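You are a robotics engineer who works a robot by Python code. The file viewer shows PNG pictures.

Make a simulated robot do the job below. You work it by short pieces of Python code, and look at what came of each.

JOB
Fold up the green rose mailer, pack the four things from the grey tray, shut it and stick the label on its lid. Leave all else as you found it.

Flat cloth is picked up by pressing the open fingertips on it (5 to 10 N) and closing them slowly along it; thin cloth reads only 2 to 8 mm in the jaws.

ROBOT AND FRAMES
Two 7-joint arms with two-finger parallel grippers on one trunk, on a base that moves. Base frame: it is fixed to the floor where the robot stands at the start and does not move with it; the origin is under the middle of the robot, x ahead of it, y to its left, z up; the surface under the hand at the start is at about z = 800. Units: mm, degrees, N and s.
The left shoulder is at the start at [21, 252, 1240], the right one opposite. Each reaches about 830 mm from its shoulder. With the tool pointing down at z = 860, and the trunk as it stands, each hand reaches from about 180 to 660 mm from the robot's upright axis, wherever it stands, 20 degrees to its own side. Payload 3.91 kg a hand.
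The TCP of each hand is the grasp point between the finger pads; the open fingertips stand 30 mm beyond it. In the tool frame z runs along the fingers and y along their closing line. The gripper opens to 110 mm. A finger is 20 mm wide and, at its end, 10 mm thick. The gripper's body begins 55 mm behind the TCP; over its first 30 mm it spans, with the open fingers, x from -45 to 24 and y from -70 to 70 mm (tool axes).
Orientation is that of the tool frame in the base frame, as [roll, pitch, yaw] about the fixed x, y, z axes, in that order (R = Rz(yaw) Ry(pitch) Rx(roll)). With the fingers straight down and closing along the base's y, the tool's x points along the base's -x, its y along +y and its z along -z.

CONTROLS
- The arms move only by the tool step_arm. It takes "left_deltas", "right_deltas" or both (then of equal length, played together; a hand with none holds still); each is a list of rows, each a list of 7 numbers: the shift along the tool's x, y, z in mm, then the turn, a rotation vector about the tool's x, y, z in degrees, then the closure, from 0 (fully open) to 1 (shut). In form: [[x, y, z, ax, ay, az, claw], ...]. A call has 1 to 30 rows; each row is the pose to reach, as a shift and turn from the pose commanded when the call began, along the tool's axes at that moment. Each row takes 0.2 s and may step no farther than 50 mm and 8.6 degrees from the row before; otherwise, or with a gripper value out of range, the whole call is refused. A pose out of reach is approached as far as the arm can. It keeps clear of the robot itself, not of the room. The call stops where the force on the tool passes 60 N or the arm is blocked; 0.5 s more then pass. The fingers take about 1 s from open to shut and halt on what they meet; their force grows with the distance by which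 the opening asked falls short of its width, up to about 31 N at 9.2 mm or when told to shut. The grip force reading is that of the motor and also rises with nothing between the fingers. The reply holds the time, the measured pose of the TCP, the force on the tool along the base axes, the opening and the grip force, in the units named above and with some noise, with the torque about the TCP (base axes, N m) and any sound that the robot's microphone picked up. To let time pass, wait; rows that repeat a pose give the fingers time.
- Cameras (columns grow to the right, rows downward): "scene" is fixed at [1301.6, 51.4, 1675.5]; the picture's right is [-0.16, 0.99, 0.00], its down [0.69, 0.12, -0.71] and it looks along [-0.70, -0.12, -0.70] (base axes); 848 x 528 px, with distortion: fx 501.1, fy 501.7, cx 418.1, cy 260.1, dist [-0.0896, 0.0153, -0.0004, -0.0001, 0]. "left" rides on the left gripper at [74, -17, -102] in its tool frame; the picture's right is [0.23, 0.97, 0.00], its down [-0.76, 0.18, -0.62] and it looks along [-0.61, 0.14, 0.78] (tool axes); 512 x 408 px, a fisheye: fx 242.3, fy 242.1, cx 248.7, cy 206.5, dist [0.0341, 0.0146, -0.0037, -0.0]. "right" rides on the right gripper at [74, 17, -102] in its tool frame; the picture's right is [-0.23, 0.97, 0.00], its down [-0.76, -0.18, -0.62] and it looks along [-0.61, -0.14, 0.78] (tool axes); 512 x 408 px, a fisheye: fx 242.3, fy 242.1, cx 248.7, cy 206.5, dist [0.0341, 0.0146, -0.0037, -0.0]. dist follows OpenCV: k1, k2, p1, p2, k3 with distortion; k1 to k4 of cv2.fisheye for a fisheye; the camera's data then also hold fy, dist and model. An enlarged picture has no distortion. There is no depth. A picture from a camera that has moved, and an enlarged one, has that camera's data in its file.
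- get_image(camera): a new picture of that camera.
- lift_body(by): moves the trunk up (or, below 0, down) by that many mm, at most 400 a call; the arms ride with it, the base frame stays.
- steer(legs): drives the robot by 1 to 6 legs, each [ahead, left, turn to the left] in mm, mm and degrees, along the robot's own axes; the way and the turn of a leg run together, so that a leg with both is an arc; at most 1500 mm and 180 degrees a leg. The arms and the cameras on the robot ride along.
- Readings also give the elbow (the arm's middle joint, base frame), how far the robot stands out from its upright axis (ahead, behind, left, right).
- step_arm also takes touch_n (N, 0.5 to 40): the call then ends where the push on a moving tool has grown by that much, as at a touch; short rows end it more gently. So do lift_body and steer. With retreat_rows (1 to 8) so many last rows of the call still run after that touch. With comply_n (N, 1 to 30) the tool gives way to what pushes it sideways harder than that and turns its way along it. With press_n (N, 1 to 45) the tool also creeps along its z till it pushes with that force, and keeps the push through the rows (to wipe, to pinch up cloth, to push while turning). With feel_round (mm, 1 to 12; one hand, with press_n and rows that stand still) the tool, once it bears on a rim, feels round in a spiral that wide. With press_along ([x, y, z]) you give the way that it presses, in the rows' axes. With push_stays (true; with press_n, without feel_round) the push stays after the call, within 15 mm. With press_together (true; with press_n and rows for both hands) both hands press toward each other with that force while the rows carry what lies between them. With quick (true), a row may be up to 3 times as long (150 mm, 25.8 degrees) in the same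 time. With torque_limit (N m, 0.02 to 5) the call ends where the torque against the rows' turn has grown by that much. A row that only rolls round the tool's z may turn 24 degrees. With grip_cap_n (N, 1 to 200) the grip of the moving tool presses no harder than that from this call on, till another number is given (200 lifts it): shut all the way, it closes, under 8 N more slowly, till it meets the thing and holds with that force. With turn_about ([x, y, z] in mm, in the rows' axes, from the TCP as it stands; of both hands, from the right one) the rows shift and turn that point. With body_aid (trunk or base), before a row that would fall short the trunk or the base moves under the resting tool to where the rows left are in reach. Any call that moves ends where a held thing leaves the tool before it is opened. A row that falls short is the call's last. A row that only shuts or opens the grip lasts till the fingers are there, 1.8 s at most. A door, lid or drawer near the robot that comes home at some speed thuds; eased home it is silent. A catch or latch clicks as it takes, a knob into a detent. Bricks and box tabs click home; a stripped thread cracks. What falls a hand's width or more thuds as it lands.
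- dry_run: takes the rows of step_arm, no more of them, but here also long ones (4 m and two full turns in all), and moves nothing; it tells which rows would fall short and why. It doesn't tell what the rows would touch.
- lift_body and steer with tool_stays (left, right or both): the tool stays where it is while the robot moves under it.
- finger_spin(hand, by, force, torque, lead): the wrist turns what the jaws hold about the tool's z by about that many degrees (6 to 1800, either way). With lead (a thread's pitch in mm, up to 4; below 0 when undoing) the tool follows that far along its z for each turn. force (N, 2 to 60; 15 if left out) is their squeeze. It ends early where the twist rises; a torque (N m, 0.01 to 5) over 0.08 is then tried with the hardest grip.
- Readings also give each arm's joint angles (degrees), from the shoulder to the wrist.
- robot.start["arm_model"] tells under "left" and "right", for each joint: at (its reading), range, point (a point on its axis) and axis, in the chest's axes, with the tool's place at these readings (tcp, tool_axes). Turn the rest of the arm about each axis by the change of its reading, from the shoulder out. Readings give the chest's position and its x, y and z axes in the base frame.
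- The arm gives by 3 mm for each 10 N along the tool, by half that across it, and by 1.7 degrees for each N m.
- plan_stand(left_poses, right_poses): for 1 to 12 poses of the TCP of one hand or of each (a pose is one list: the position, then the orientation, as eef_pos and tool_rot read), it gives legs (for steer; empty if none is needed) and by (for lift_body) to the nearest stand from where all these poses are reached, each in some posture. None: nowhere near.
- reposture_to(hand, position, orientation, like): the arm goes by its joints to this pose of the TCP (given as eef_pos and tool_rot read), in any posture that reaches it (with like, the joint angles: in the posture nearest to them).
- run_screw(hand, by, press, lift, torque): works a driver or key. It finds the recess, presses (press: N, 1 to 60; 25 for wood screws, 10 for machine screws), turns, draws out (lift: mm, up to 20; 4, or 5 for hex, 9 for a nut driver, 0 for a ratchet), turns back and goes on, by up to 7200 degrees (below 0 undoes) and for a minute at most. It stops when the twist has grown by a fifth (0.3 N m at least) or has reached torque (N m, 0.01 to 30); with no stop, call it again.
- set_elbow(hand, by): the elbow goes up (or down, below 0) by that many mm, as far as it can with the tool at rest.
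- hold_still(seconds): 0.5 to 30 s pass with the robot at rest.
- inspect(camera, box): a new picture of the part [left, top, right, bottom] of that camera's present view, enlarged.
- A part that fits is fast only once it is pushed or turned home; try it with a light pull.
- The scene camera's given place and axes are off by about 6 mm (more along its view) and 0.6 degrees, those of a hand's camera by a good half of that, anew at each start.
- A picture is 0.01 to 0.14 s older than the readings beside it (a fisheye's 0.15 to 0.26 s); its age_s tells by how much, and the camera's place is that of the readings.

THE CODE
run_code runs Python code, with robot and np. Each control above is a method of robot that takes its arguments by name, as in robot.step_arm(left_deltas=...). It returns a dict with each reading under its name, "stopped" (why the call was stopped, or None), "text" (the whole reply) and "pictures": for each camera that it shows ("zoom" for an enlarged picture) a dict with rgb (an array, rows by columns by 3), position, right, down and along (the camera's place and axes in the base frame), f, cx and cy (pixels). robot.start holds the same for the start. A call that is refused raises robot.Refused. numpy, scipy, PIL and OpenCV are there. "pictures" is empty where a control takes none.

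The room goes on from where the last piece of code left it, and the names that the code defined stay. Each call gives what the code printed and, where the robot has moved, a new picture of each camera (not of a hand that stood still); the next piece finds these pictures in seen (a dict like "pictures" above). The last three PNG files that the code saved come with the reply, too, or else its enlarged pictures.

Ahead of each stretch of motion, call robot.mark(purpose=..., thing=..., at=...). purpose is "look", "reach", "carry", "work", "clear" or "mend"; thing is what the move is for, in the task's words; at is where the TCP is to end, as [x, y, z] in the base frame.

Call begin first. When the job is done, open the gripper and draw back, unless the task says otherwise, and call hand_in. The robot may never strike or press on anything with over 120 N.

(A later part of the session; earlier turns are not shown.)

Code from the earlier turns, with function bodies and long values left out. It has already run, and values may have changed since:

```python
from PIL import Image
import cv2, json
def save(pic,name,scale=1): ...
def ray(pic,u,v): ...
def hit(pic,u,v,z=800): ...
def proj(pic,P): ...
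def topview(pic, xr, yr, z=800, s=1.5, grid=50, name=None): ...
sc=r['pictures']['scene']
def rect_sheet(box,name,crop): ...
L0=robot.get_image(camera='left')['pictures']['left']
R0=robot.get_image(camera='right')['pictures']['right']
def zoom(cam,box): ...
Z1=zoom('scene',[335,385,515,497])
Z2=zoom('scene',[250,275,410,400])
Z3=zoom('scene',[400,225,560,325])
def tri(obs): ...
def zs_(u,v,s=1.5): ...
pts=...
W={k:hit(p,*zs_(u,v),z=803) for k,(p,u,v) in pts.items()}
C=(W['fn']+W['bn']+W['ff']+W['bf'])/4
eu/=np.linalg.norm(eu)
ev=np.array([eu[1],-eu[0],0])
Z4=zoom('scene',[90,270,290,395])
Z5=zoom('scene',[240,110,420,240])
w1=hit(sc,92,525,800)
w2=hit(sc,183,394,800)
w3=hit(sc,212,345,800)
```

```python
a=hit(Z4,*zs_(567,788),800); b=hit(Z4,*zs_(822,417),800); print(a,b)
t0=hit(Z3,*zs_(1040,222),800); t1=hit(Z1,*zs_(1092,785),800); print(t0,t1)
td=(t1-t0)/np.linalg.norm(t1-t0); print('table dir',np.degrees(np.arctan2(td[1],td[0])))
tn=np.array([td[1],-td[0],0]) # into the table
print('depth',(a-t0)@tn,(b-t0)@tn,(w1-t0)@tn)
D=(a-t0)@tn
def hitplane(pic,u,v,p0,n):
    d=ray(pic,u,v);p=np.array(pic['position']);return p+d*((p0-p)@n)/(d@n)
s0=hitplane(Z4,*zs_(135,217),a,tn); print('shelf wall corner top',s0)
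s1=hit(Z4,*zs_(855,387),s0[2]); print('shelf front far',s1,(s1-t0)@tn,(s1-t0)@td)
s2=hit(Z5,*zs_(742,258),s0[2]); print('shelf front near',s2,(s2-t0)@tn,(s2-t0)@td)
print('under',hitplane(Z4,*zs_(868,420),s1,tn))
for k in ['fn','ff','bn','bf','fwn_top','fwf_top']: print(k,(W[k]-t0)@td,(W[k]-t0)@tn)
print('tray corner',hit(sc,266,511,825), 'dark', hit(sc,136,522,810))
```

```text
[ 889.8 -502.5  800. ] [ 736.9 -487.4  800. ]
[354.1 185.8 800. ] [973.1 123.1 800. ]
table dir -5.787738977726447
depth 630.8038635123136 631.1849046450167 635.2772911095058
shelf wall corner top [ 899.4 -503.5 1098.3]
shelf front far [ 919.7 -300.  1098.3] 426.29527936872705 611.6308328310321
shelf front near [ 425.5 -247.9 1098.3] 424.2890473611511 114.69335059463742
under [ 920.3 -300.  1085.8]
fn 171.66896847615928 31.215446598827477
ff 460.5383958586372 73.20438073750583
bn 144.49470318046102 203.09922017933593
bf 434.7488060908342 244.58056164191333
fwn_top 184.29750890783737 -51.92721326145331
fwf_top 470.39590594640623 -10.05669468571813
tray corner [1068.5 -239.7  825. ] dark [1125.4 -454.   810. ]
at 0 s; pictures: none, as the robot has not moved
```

```python
from scipy.spatial.transform import Rotation as Rot, Slerp
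from scipy.optimize import least_squares
def rpy2R(r): return Rot.from_euler('xyz',r,degrees=True).as_matrix()
def R2rpy(R): return Rot.from_matrix(R).as_euler('xyz',degrees=True)
def unit(v): v=np.array(v,float); return v/np.linalg.norm(v)
def rv(axis,deg): return Rot.from_rotvec(unit(axis)*np.radians(deg)).as_matrix()
AM=robot.start['arm_model']
def fk(h,q):
    m=AM[h]; R=np.eye(3); t=np.zeros(3); pts=[]
    for i in range(7):
        p=np.array(m['point'][i]); pts.append(R@p+t)
        Ri=rv(m['axis'][i],q[i]-m['at'][i]); t=R@(p-Ri@p)+t; R=R@Ri
    return R@np.array(m['tcp'])+t, R@np.array(m['tool_axes']).T, np.array(pts)
S=dict(robot.start)
def chest(S): return np.array(S['chest position']), np.array(S['chest axes']).T
cp,cR=chest(S)
for h in ['left','right']:
    p,R,pts=fk(h,S[h+'_joint angles']); print(cp+cR@p,R2rpy(cR@R),cp+cR@pts[3],cp+cR@pts[5])
Rd=rpy2R([180,0,180])
yaw=-104.2
Rb=rv([0,0,1],yaw)
pl=[list(C+Rb@np.array([0,146,60]))+list(R2rpy(Rb@Rd)),list(C+Rb@np.array([130,220,40]))+list(R2rpy(Rb@Rd))]
pr=[list(C+Rb@np.array([0,-146,60]))+list(R2rpy(Rb@Rd)),list(C+Rb@np.array([130,-220,40]))+list(R2rpy(Rb@Rd))]
r=robot.plan_stand(left_poses=[[float(x) for x in p] for p in pl],right_poses=[[float(x) for x in p] for p in pr]); print(r)
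```

```text
[488.9 266.8 977. ] [-180.    -0.1 -179.9] [ 261.7  475.3 1176.2] [ 489.2  266.8 1167.1]
[ 405.8 -148.   911.4] [-179.9   -0.1 -180. ] [ 330.9 -338.1 1332.6] [ 406.  -147.9 1101.4]
{'stopped': None, 'text': 'legs: [[750.0, 450.0, 0.0], [0.0, 0.0, -90.0]]\nby: -300.0', 'legs': [[750.0, 450.0, 0.0], [0.0, 0.0, -90.0]], 'by': -300.0, 'pictures': {}}
at 0 s; pictures: scene
```

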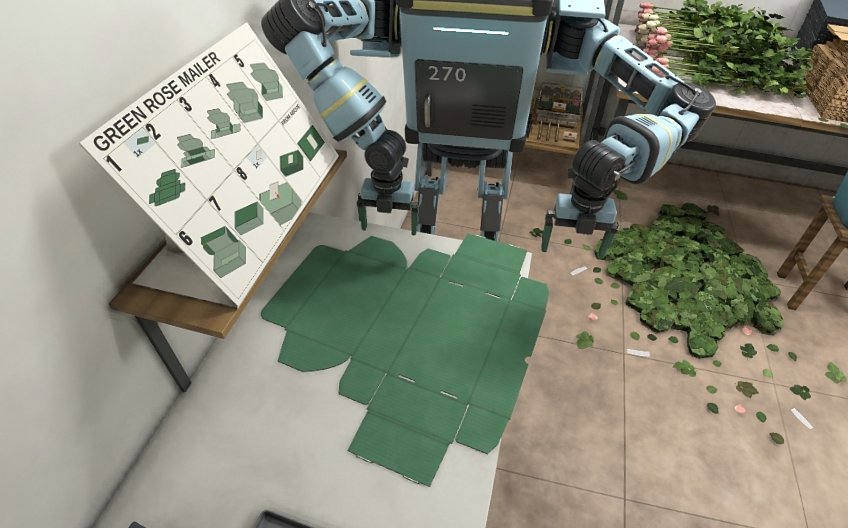

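```python
def brief(r):
    global S
    S=dict(S); S.update({k:v for k,v in r.items() if k!='pictures'})
    print(r['text'])
robot.mark(purpose='reach',thing='green rose mailer',at=[830,20,977])
r=robot.steer(legs=[[-20,170,0],[0,320,-48]]); brief(r)
```

```text
clock: 5.2
left_eef_pos: [629.8, 279.2, 977.7]
left_tool_rot: [180.0, -0.1, 133.6]
left_contact_force: [-0.9, 0.2, -0.3]
left_ft_torque: [0.01, -0.02, 0.03]
left_width: 110.1
left_grip_force: 0.0
left_joint angles: [86.3, 46.9, -79.8, 95.9, 79.0, -89.4, 48.1]
left_elbow: [627.0, 588.8, 1176.8]
right_eef_pos: [274.0, 56.8, 911.2]
right_tool_rot: [-180.0, 0.0, 133.5]
right_contact_force: [0.0, -0.1, 0.4]
right_ft_torque: [0.01, -0.02, 0.03]
right_width: 109.6
right_grip_force: 0.1
right_joint angles: [123.3, 18.0, -143.9, 108.8, -81.1, 40.4, -103.3]
right_elbow: [83.7, -20.6, 1332.6]
trunk travel left (down, up): [-493.0, 22.0]
robot x, y, heading: [101.9, 454.2, -46.7]
stands out: [541.0, 280.0, 547.0, 411.0]
chest position: [102.8, 449.9, 1243.4]
chest axes: [[0.6711, -0.7096, -0.2145], [0.7267, 0.687, 0.0007], [0.1468, -0.1563, 0.9767]]
at 5 s; pictures: scene, right, left
```

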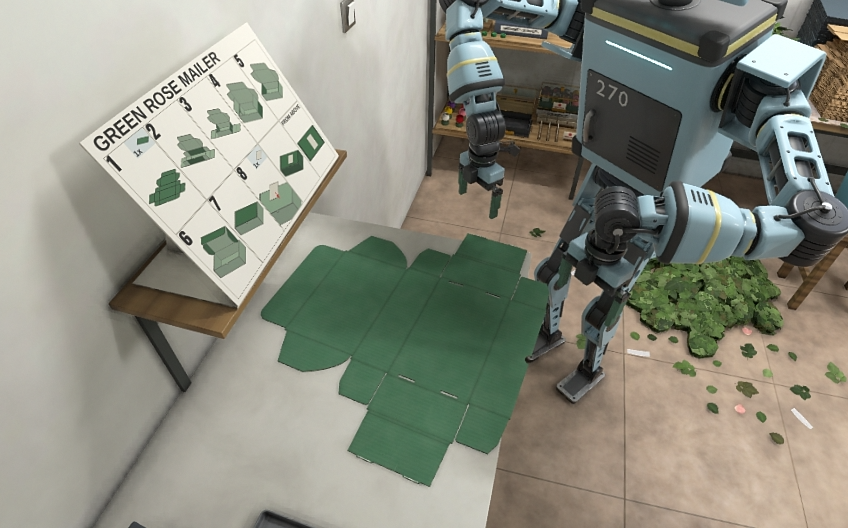

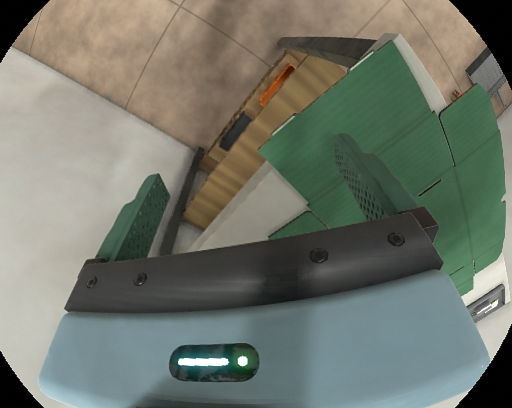

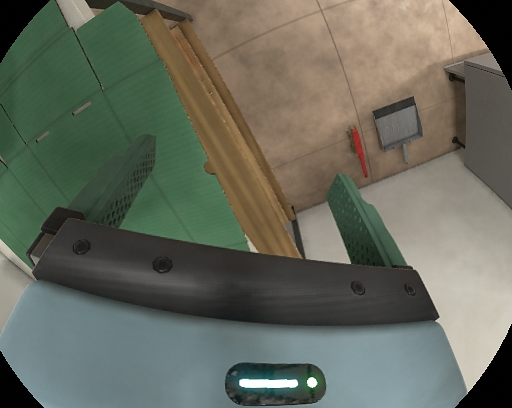

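```python
def leg_to(x,y,th):
    x0,y0,t0_=S['robot x, y, heading']; a=np.radians(th-t0_); c,s=np.cos(np.radians(t0_)),np.sin(np.radians(t0_))
    d=np.array([c*(x-x0)+s*(y-y0),-s*(x-x0)+c*(y-y0)])
    if abs(a)<1e-6: return [float(d[0]),float(d[1]),0.0]
    V=np.array([[np.sin(a),-(1-np.cos(a))],[1-np.cos(a),np.sin(a)]])/a
    w=np.linalg.solve(V,d); return [float(w[0]),float(w[1]),float(np.degrees(a))]
st=C-460*ev
lg=leg_to(st[0],st[1],-104.2); print(st,lg)
r=robot.steer(legs=[lg]); brief(r)
```

```text
[754.2 464.  803. ] [161.10479743426956, 661.2450595527239, -57.5]
clock: 11.3
left_eef_pos: [884.1, -87.7, 977.9]
left_tool_rot: [179.9, 0.0, 74.4]
left_contact_force: [-0.1, 0.0, -0.2]
left_ft_torque: [0.0, 0.02, -0.01]
left_width: 110.1
left_grip_force: 0.0
left_joint angles: [86.2, 47.0, -79.8, 95.9, 79.0, -89.4, 48.1]
left_elbow: [1148.4, 74.5, 1176.9]
right_eef_pos: [508.8, 105.1, 911.0]
right_tool_rot: [-180.0, 0.0, 74.3]
right_contact_force: [0.0, 0.2, -0.2]
right_ft_torque: [-0.04, -0.01, -0.01]
right_width: 109.6
right_grip_force: 0.1
right_joint angles: [123.3, 18.0, -143.9, 108.8, -81.1, 40.4, -103.3]
right_elbow: [344.9, 228.7, 1332.7]
trunk travel left (down, up): [-493.0, 22.0]
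robot x, y, heading: [761.3, 458.5, -105.6]
stands out: [542.0, 280.0, 548.0, 410.0]
chest position: [758.8, 453.7, 1243.9]
chest axes: [[-0.2649, -0.94, -0.2149], [0.9625, -0.2712, -0.0002], [-0.0581, -0.2069, 0.9766]]
cut short: leg 1
at 11 s; pictures: scene, right, left
```

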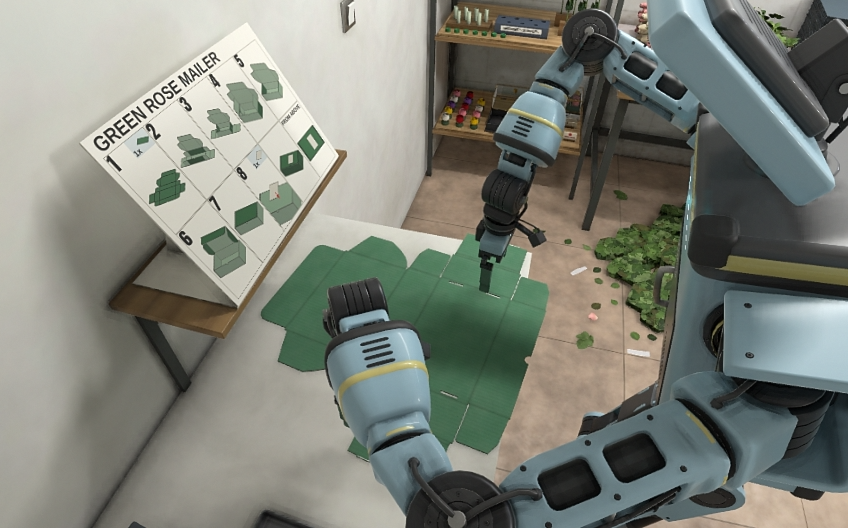

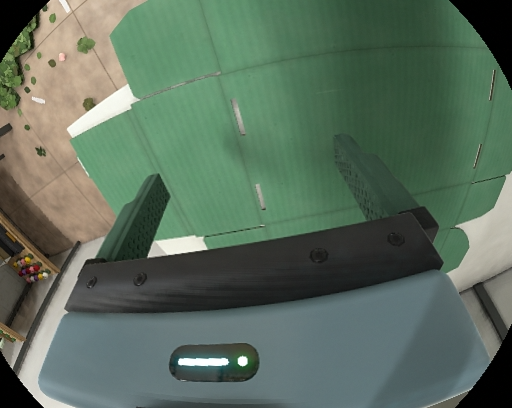

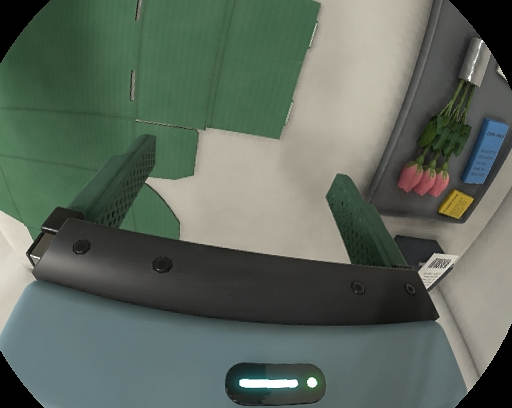

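```python
print(r['stopped'],[k for k in r.keys()])
L1=seen['left']; R1=seen['right']
ZL1=zoom('left',[370,20,512,230]); save(ZL1,'z1.png',2)
ZL2=zoom('left',[380,215,490,305]); save(ZL2,'z2.png',2)
topview(L1,(950,1400),(-600,150),z=805,s=1.5,name='z3.png');
```

```text
None ['stopped', 'text', 'clock', 'left_eef_pos', 'left_tool_rot', 'left_contact_force', 'left_ft_torque', 'left_width', 'left_grip_force', 'left_joint angles', 'left_elbow', 'right_eef_pos', 'right_tool_rot', 'right_contact_force', 'right_ft_torque', 'right_width', 'right_grip_force', 'right_joint angles', 'right_elbow', 'trunk travel left (down, up)', 'robot x, y, heading', 'stands out', 'chest position', 'chest axes', 'cut short', 'pictures']
at 11 s; pictures: z1.png, z2.png, z3.png
```

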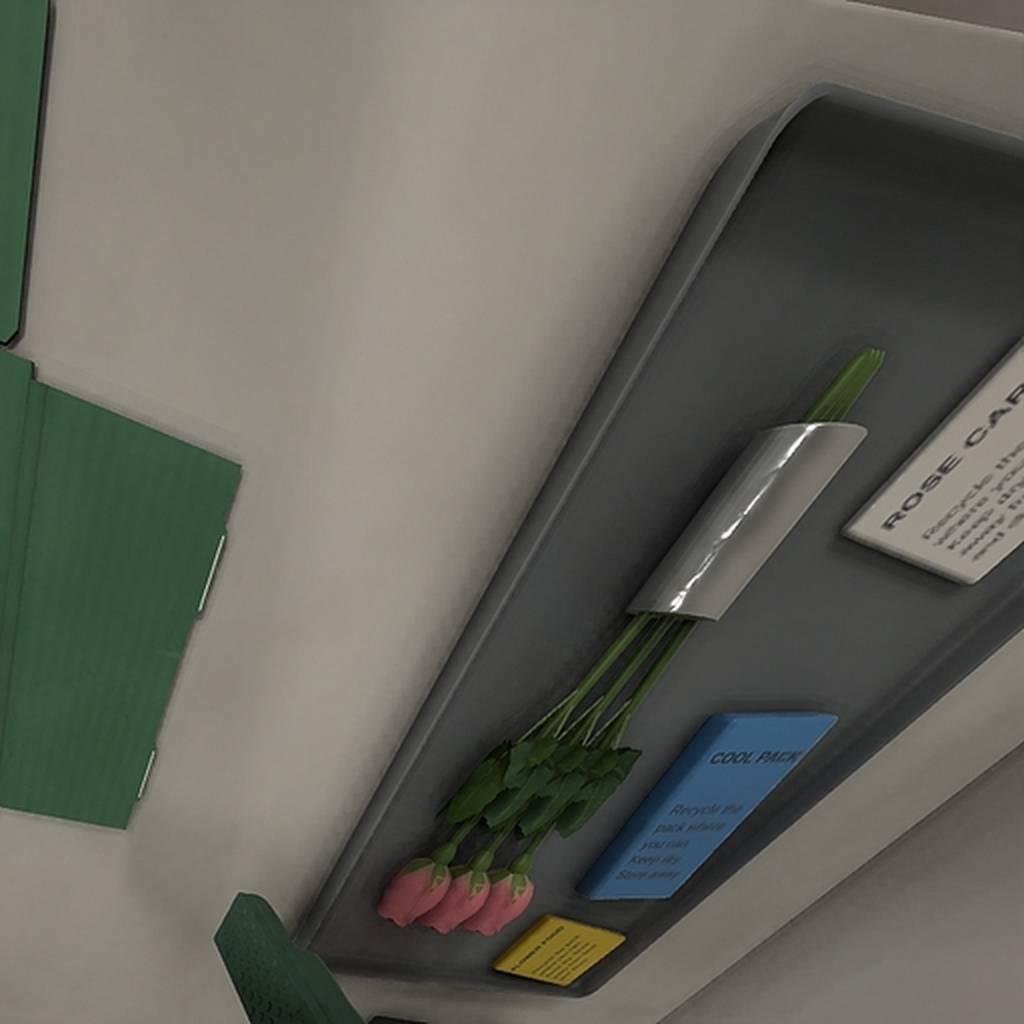

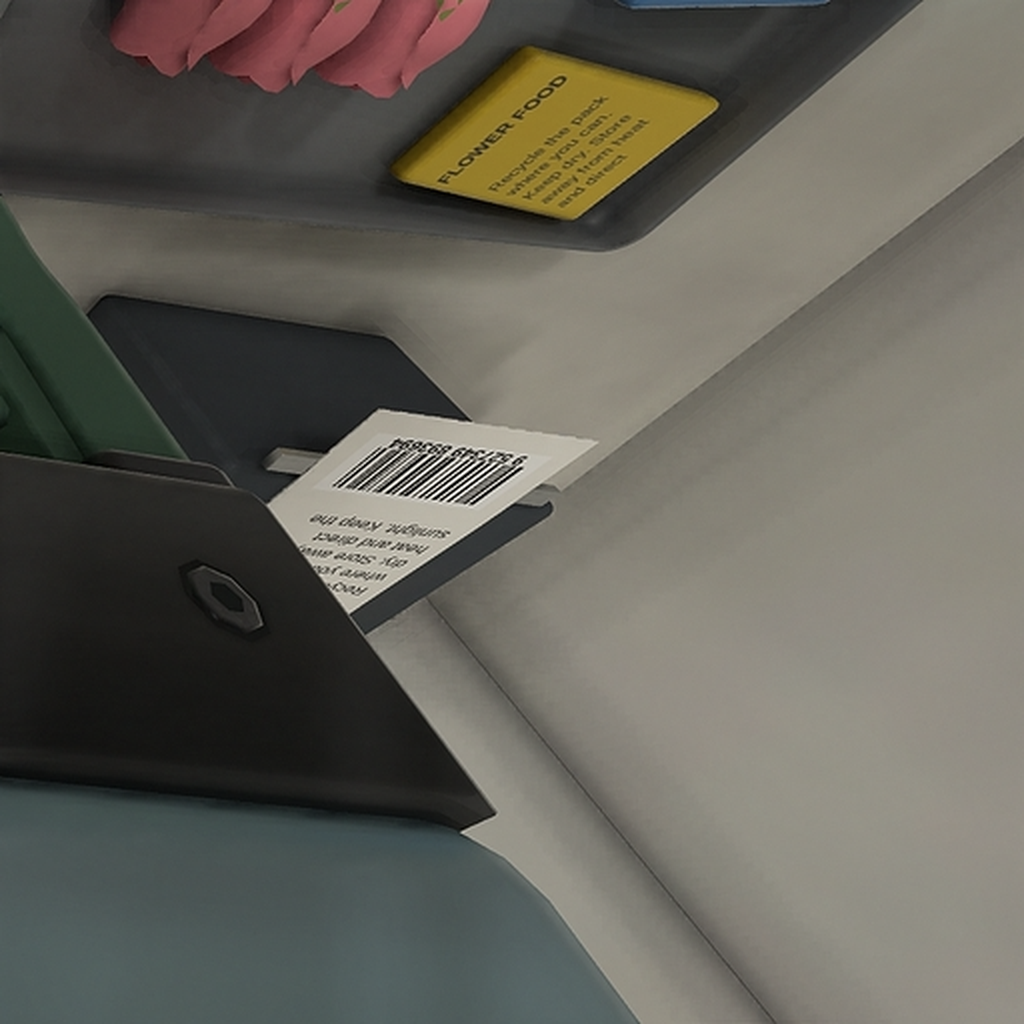

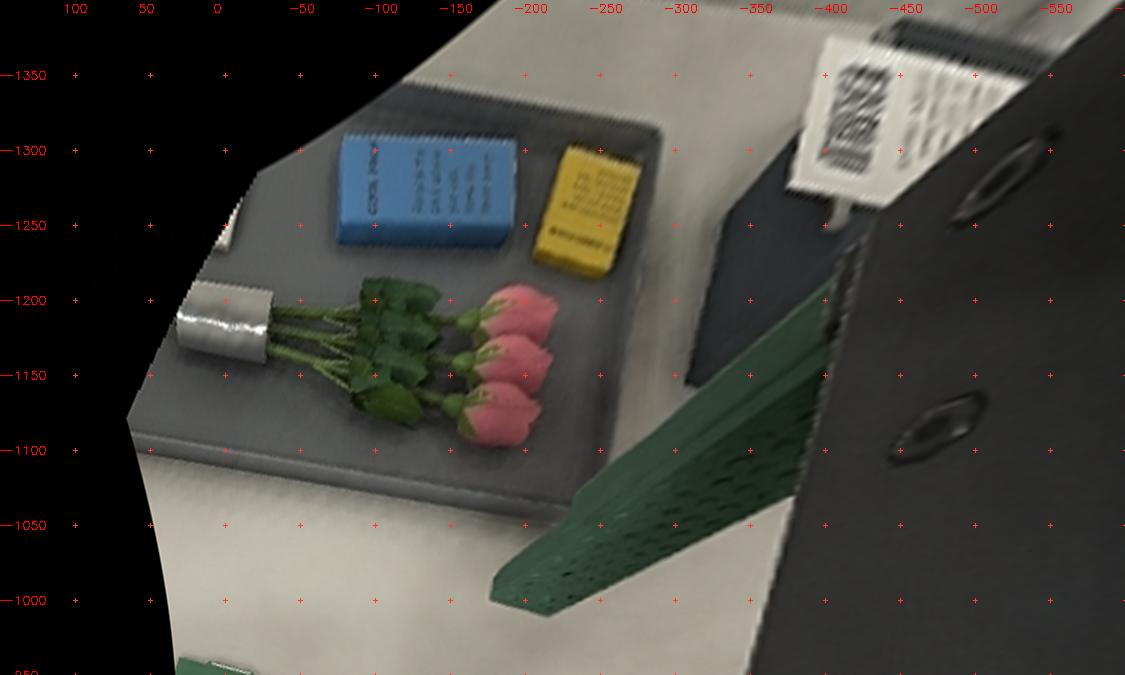

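```python
BOX=dict(o=np.array([C[0],C[1],800.5]),yaw=-104.18)
def Bm(): return rv([0,0,1],BOX['yaw'])
def b2w(p): return BOX['o']+np.asarray(p,float)@Bm().T
def w2b(p): return (np.asarray(p,float)-BOX['o'])@Bm()
TH=3.0
def panels():
    P={}
    P['base']=(None,None,None,[(-87,-146.5),(87,-146.5),(87,146.5),(-87,146.5)])
    P['front']=('base',(-87,0),(0,1),[(-87,-144.5),(-171,-144.5),(-171,144.5),(-87,144.5)])
    P['back']=('base',(87,0),(0,-1),[(87,-144.5),(173,-144.5),(173,144.5),(87,144.5)])
    P['lid']=('back',(173,0),(0,-1),[(173,-137.5),(342,-137.5),(342,137.5),(173,137.5)])
    P['tuck']=('lid',(342,0),(0,-1),[(342,-131),(400,-131),(415,-124.5),(421.5,-109),(421.5,109),(415,124.5),(400,131),(342,131)])
    for n,s in (('L',1),('R',-1)):
        P['fe'+n]=('front',(0,144.5*s),(s,0),[(x,y*s) for x,y in [(-89.5,144.5),(-89.5,221),(-93.3,226.5),(-153,226.5),(-165,201.5),(-168.5,144.5)]])
        P['be'+n]=('back',(0,144.5*s),(s,0),[(x,y*s) for x,y in [(89.5,144.5),(89.5,221),(93.3,226.5),(154.5,226.5),(166.4,201.5),(170,144.5)]])
        P['w'+n]=('lid',(0,137.5*s),(s,0),[(x,y*s) for x,y in [(175,137.5),(179,156),(194,179),(217,198),(246.3,211.5),(308.2,211.5),(335.7,137.5)]])
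        P['o'+n]=('base',(0,146.5*s),(s,0),[(x,y*s) for x,y in [(-87.7,146.5),(-87.7,233),(87.7,233),(87.7,146.5)]])
        P['s'+n]=('o'+n,(0,233*s),(s,0),[(x,y*s) for x,y in [(-83.5,233),(-83.5,239.5),(83.5,239.5),(83.5,233)]])
        P['i'+n]=('s'+n,(0,239.5*s),(s,0),[(x,y*s) for x,y in [(-83.5,239.5),(-80.5,322),(-62,322),(-61,325),(-31,325),(-30,322),(30,322),(31,325),(61,325),(62,322),(80.5,322),(83.5,239.5)]])
        for k,sx in (('a',1),('b',-1)):
            P['slot'+n+k]=('base',(0,0),(1,0),[(x*sx,y*s) for x,y in [(27.5,138.5),(63,138.5),(63,142.5),(27.5,142.5)]])
    return P
PAN=panels()
def ptf(name,ang):
    par,hp,ax,_=PAN[name]
    if par is None: return np.eye(3),np.zeros(3)
    R,t=ptf(par,ang); Ri=rv([ax[0],ax[1],0],ang.get(name,0)); p=np.array([hp[0],hp[1],TH/2])
    return R@Ri, R@(p-Ri@p)+t
def ppt(name,xy,ang,z=TH):
    R,t=ptf(name,ang); return R@np.array([xy[0],xy[1],z])+t
def overlay(pic,ang,name=None,s=2,only=None,z=TH,extra=None):
    im=np.ascontiguousarray(cv2.resize(pic['rgb'],None,fx=s,fy=s,interpolation=cv2.INTER_CUBIC))
    def dl(Pw,col):
        vis=(Pw-np.array(pic['position']))@np.array(pic['along'])>5
        uv=(proj(pic,Pw)+0.5)*s-0.5
        for i in range(len(uv)-1):
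            if vis[i] and vis[i+1] and np.abs(uv[i:i+2]).max()<5000 and i%2==0: cv2.line(im,tuple(np.round(uv[i]*8).astype(int)),tuple(np.round(uv[i+1]*8).astype(int)),col,1,cv2.LINE_AA,3)
    for n,(par,hp,ax,poly) in PAN.items():
        if only is not None and n not in only: continue
        q=np.array([ppt(n,p,ang,z) for p in poly+[poly[0]]])
        for a,b in zip(q[:-1],q[1:]):
            k=max(2,int(np.linalg.norm(b-a)/4)); dl(b2w(np.linspace(a,b,k)),(255,255,0))
    if extra is not None:
        for p in extra:
            uv=(proj(pic,np.array(p))+0.5)*s-0.5; cv2.drawMarker(im,tuple(np.round(uv).astype(int)),(255,0,0),cv2.MARKER_CROSS,12,1)
    if name: Image.fromarray(im).save(name)
    return im
overlay(R1,{},'z1.png',2.5); overlay(L1,{},'z2.png',2.5); overlay(R0,{},'z3.png',2.5);
```

```text
at 11 s; pictures: z1.png, z2.png, z3.png
```

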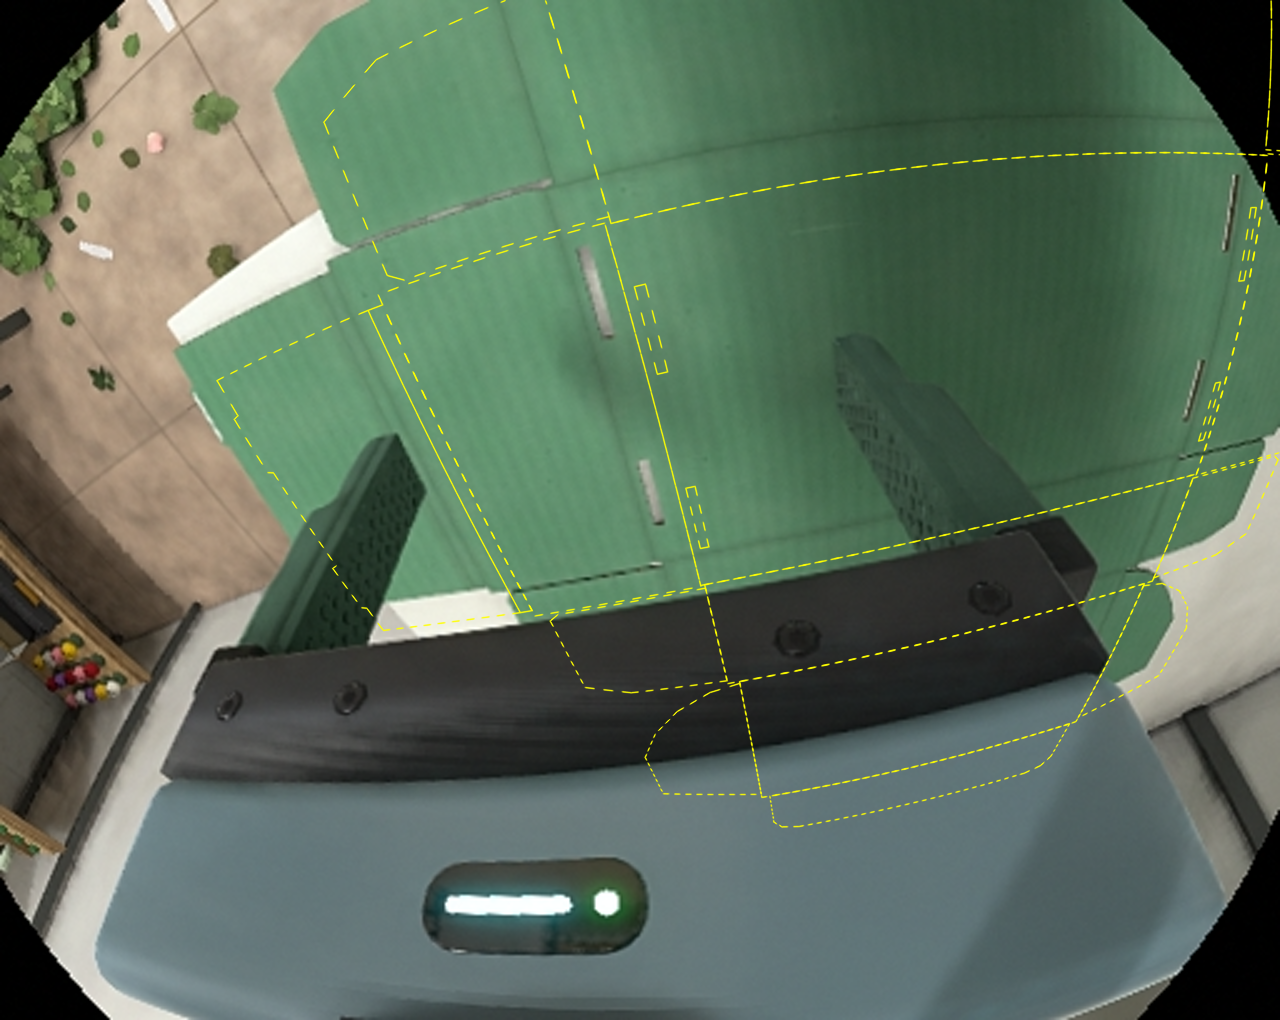

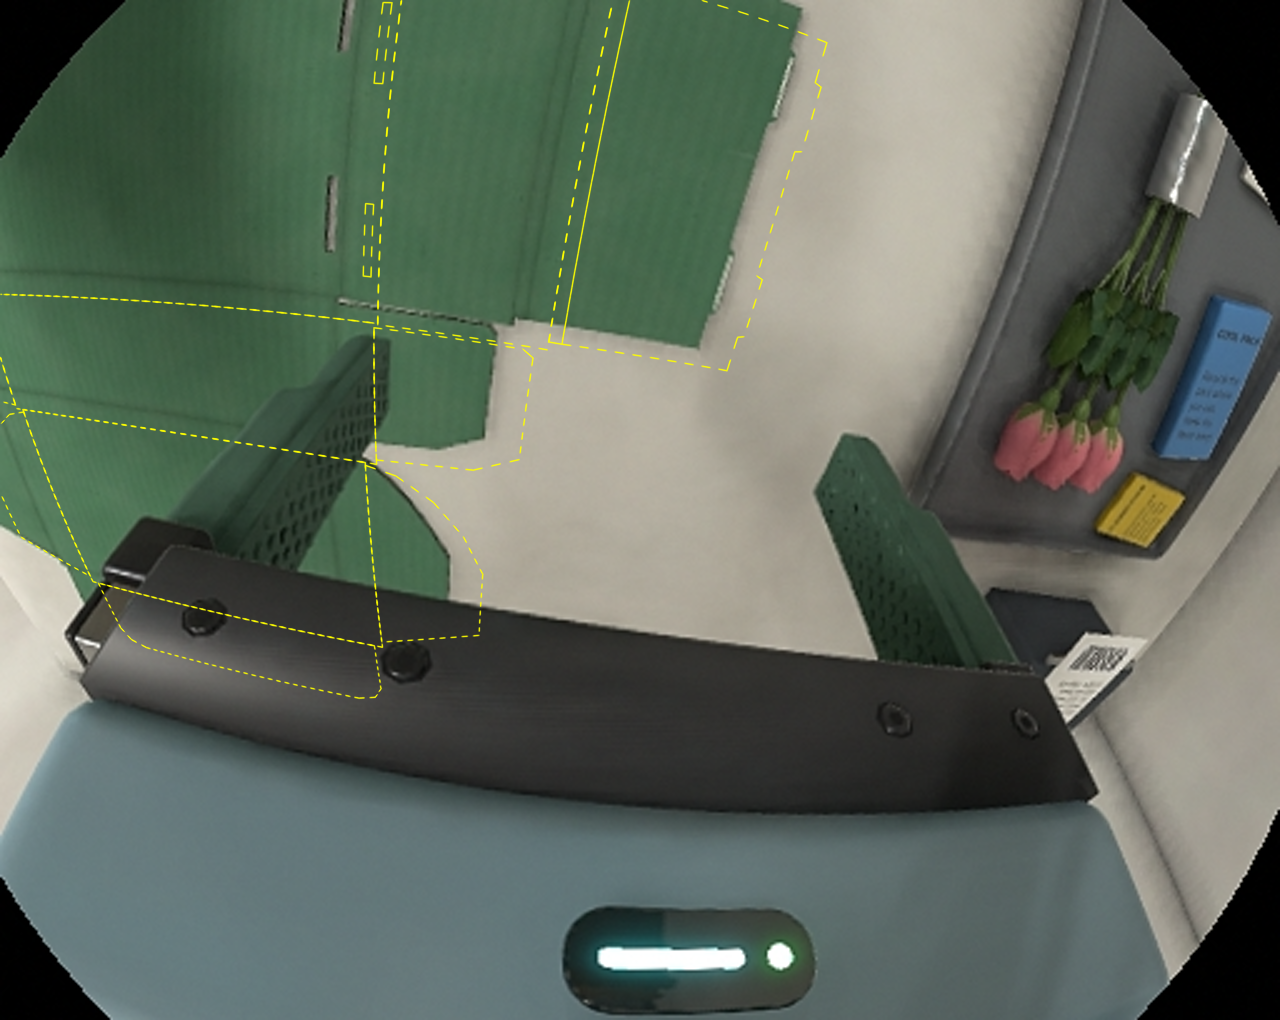

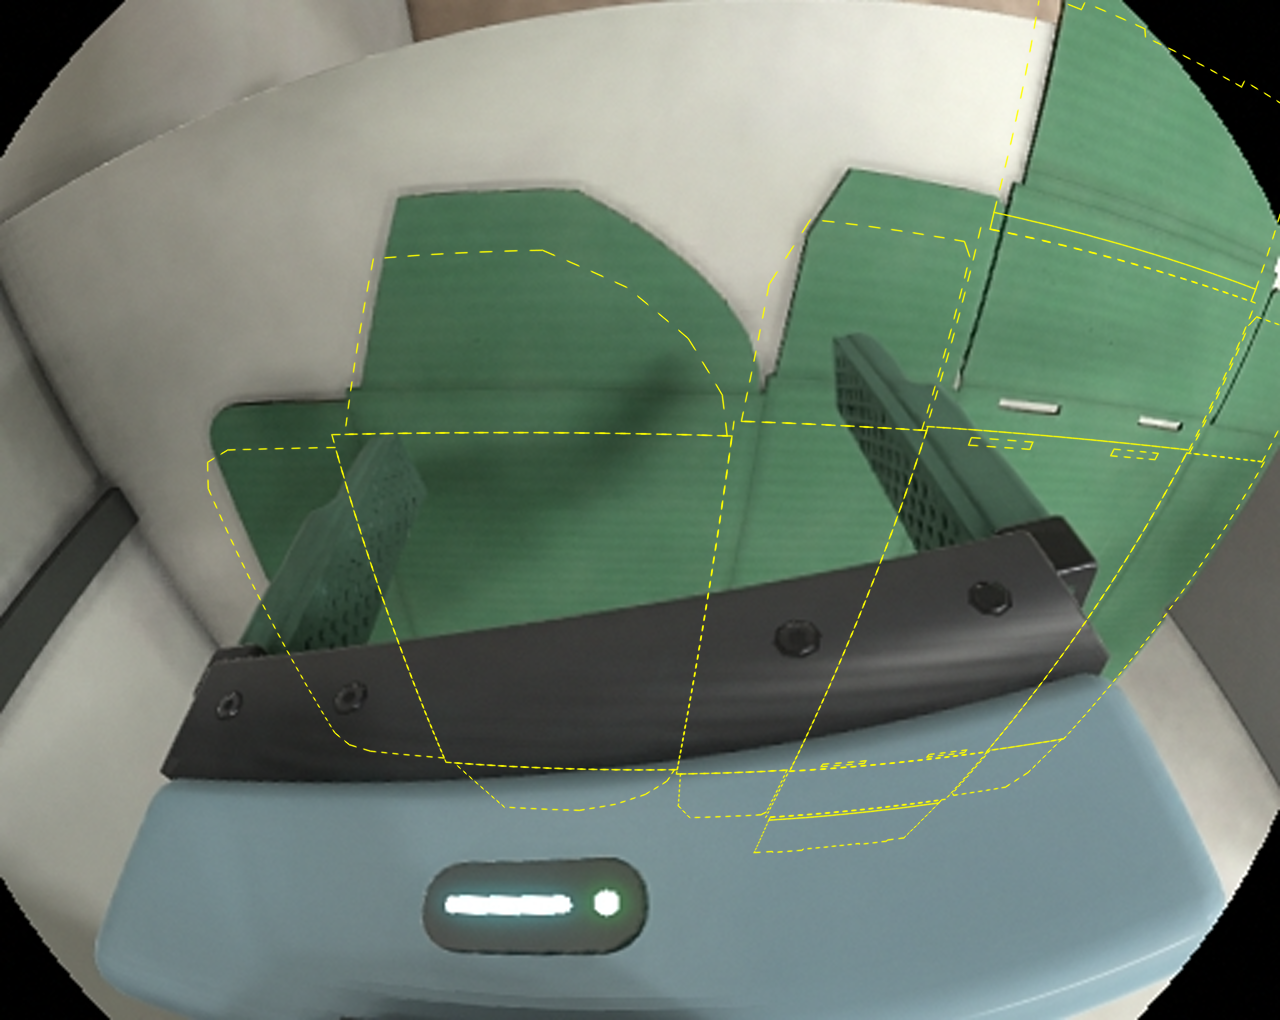

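```python
def sc_(u,v,s): return ((u+0.5)/s-0.5,(v+0.5)/s-0.5)
OBS=[]
for xy,uv in [((-45.25,-140.5),(595,292)),((45.25,-140.5),(651,492)),((-45.25,140.5),(1232,212)),((45.25,140.5),(1194,391)),((-80.5,-322),(175,349)),((-87.7,-233),(328,261)),((87.7,-233),(514,592)),((-153,-226.5),(274,91))]: OBS.append(('right',R1,xy,sc_(*uv,2.5),1.0))
for xy,uv in [((45.25,140.5),(331,213)),((80.5,322),(700,347)),((-80.5,322),(801,8)),((87.7,233),(514,320)),((154.5,226.5),(484,437)),((246.3,211.5),(449,555))]: OBS.append(('left',L1,xy,sc_(*uv,2.5),1.0))
for xy,uv in [((308.2,-211.5),(399,198)),((246.3,-211.5),(581,191)),((154.5,-226.5),(850,169)),((87.7,-233),(1013,183)),((45.25,-140.5),(1029,406)),((-45.25,-140.5),(1160,423)),((342,-137.5),(348,388))]: OBS.append(('right',R0,xy,sc_(*uv,2.5),1.0))
for xy,uv in [((-45.25,-140.5),(237,196)),((45.25,-140.5),(118,151)),((-171,-144.5),(428,270)),((-153,-226.5),(460,132))]: OBS.append(('left',L0,xy,sc_(*uv,2),1.0))
for k,xy in dict(fwn_top=(-171,-144.5),fwf_top=(-171,144.5),earfn2=(-153,-226.5),own_f=(-87.7,-233),own_b=(87.7,-233),iwn_f=(-80.5,-322),iwn_b=(80.5,-322),owf_f=(-87.7,233),owf_b=(87.7,233),iwf_f=(-80.5,322),iwf_b=(80.5,322),bwf_top=(173,144.5),lid_f1=(342,137.5),wing1=(308.2,211.5),wing2=(246.3,211.5),earbf1=(154.5,226.5),earff1=(-153,226.5),bwn_top=(173,-144.5)).items():
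    p,u,v=pts[k]; OBS.append(('scene',p,xy,zs_(u,v),2.0))
CAL={c:np.zeros(6) for c in ['left','right','scene']}
CAMAX={'left':np.array([[0.23,0.97,0],[-0.76,0.18,-0.62],[-0.61,0.14,0.78]]),'right':np.array([[-0.23,0.97,0],[-0.76,-0.18,-0.62],[-0.61,-0.14,0.78]])}
def corr(pic,cam,c=None):
    c=CAL[cam] if c is None else c
    A=np.array([pic['right'],pic['down'],pic['along']]).T
    q=dict(pic); A2=A@Rot.from_rotvec(np.radians(c[3:])).as_matrix()
    q['position']=np.array(pic['position'])+A@c[:3]; q['right'],q['down'],q['along']=A2.T
    return q
print('zoom axes same as camera?',ZL1['right'],L1['right'],ZL1['along'],L1['along'],Z1['along'],sc['along'])
def res(x):
    o=np.array([x[0],x[1],x[2]]);Rb=rv([0,0,1],x[3]);k=x[4]
    cs={'left':x[5:11],'right':x[11:17],'scene':x[17:23]}; out=[]
    for cam,pic,xy,uv,sg in OBS:
        P=o+Rb@np.array([xy[0]*k,xy[1]*k,TH]); out+=list((proj(corr(pic,cam,cs[cam]),P)-uv)/sg)
    for cam,sp,sa in (('left',2.5,0.35),('right',2.5,0.35),('scene',7,0.6)):
        out+=list(cs[cam][:3]/sp)+list(cs[cam][3:]/sa)
    return np.array(out)
x0=np.r_[BOX['o'],BOX['yaw'],1,np.zeros(18)]
sol=least_squares(res,x0); x=sol.x
np.set_printoptions(precision=2)
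print(x[:4],x[4]*1000,x[5:].reshape(3,6)); print(res(x)[:-18].reshape(-1,2).T)
print(np.sqrt(np.diag(np.linalg.inv(sol.jac.T@sol.jac)))[:5])
```

```text
Traceback (most recent call last):
  File "code13", line 9, in <module>
    p,u,v=pts[k]; OBS.append(('scene',p,xy,zs_(u,v),2.0))
          ~~~^^^
IndexError: only integers, slices (`:`), ellipsis (`...`), numpy.newaxis (`None`) and integer or boolean arrays are valid indices
at 11 s; pictures: none, as the robot has not moved
```

```python
for k,xy in dict(fwn_top=(-171,-144.5),fwf_top=(-171,144.5),earfn2=(-153,-226.5),own_f=(-87.7,-233),own_b=(87.7,-233),iwn_f=(-80.5,-322),iwn_b=(80.5,-322),owf_f=(-87.7,233),owf_b=(87.7,233),iwf_f=(-80.5,322),iwf_b=(80.5,322),bwf_top=(173,144.5),lid_f1=(342,137.5),wing1=(308.2,211.5),wing2=(246.3,211.5),earbf1=(154.5,226.5),earff1=(-153,226.5),bwn_top=(173,-144.5)).items():
    OBS.append(('scene',Z3,xy,tuple(proj(Z3,W[k])),2.0))
CAL={c:np.zeros(6) for c in ['left','right','scene']}
def corr(pic,cam,c=None):
    c=CAL[cam] if c is None else c
    A=np.array([pic['right'],pic['down'],pic['along']]).T
    q=dict(pic); A2=A@Rot.from_rotvec(np.radians(c[3:])).as_matrix()
    q['position']=np.array(pic['position'])+A@c[:3]; q['right'],q['down'],q['along']=A2.T
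    return q
np.set_printoptions(precision=2)
print('zoom axes same as camera?',ZL1['right'],L1['right'],ZL1['along'],L1['along'],Z1['along'],sc['along'])
def res(x):
    o=np.array([x[0],x[1],x[2]]);Rb=rv([0,0,1],x[3]);k=x[4]
    cs={'left':x[5:11],'right':x[11:17],'scene':x[17:23]}; out=[]
    for cam,pic,xy,uv,sg in OBS:
        P=o+Rb@np.array([xy[0]*k,xy[1]*k,TH]); out+=list((proj(corr(pic,cam,cs[cam]),P)-uv)/sg)
    for cam,sp,sa in (('left',2.5,0.35),('right',2.5,0.35),('scene',7,0.6)):
        out+=list(cs[cam][:3]/sp)+list(cs[cam][3:]/sa)
    return np.array(out)
x0=np.r_[BOX['o'],BOX['yaw'],1,np.zeros(18)]
sol=least_squares(res,x0); x=sol.x
print(x[:4],x[4]*1000,x[5:].reshape(3,6)); print(res(x)[:-18].reshape(-1,2).T)
print(np.sqrt(np.diag(np.linalg.inv(sol.jac.T@sol.jac)))[:5])
```

```text
zoom axes same as camera? [ 1.   -0.04  0.  ] [ 1.   -0.04  0.  ] [-0.03 -0.62 -0.78] [-0.03 -0.62 -0.78] [-0.7  -0.12 -0.7 ] [-0.7  -0.12 -0.7 ]
[ 631.15   33.1   799.25 -104.78] 1006.0157804746273 [[ 1.84  0.48  3.23 -0.22  0.52 -0.12]
 [ 0.81  1.69 -0.86 -0.49 -0.08  0.14]
 [ 9.06 -5.34  0.15  0.04  0.44  0.45]]
[[ 2.62  2.19 -0.71 -0.02  1.26  0.88 -7.31  0.88  0.36 -0.65 -0.01 -0.37  0.51  0.46  0.04 -1.64 -0.3   1.03  1.07  0.   -0.47  0.15  0.75 -0.75
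   0.45  0.31  0.16 -0.02  0.12  0.23  0.62  0.07  0.01  0.96  0.3   0.75 -0.96 -0.64  0.2  -0.25 -0.12 -0.85 -0.83]
 [ 1.06 -0.35  0.28 -1.03  1.22  0.63  0.08  0.39 -1.51 -1.15 -0.89  0.5  -0.35  0.49 -0.07 -0.15 -0.77 -0.22  0.07 -0.03 -0.56  0.51  0.39  0.82
   1.46 -0.01 -0.25  0.46  0.19  0.09  0.16  0.    0.04  0.18 -0.06  0.18 -0.37  0.4  -0.51  0.07 -0.17 -0.28 -0.02]]
[0.59 0.62 2.39 0.2  0.01]
at 11 s; pictures: none, as the robot has not moved
```

```python
OBS.pop(6)
sol=least_squares(res,x); x=sol.x
print(x[:4],x[4]*1000,x[5:].reshape(3,6)); print(np.abs(res(x)[:-18]).max())
BOX['o']=x[:3].copy(); BOX['yaw']=x[3]; CAL={'left':x[5:11].copy(),'right':x[11:17].copy(),'scene':x[17:23].copy()}
def img(cam): return corr(robot.get_image(camera=cam)['pictures'][cam],cam)
def zoom(cam,box): return corr(robot.inspect(camera=cam,box=box)['pictures']['zoom'],cam)
Zf=zoom('scene',[440,170,570,300]); save(Zf,'z1.png',2)
Zg=zoom('right',[310,120,440,250]); save(Zg,'z2.png',2)
Zh=zoom('right',[80,160,190,270]); save(Zh,'z3.png',2)
for k,w in dict(t0=t0,t1=t1,s1=s1,s2=s2).items():
    uv=proj(sc,w); print(k,w2b(hit(corr(sc,'scene'),*uv,z=w[2]-1)))
print('robot in box frame',w2b([*S['robot x, y, heading'][:2],0]))
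```

```text
[ 631.12   33.53  799.   -104.84] 1007.0110229701905 [[ 2.03  0.34  3.36 -0.23  0.52 -0.06]
 [ 1.5   2.12 -0.69 -0.25 -0.05  0.03]
 [ 8.75 -5.33 -0.7   0.04  0.48  0.49]]
1.8001239032259946
t0 [ -93.22 -321.45    0.  ]
t1 [-184.31  298.29    0.  ]
s1 [242.97 349.47 298.3 ]
s2 [ 314.22 -147.69  298.3 ]
robot in box frame [-444.13   17.01 -799.  ]
at 11 s; pictures: z1.png, z2.png, z3.png
```

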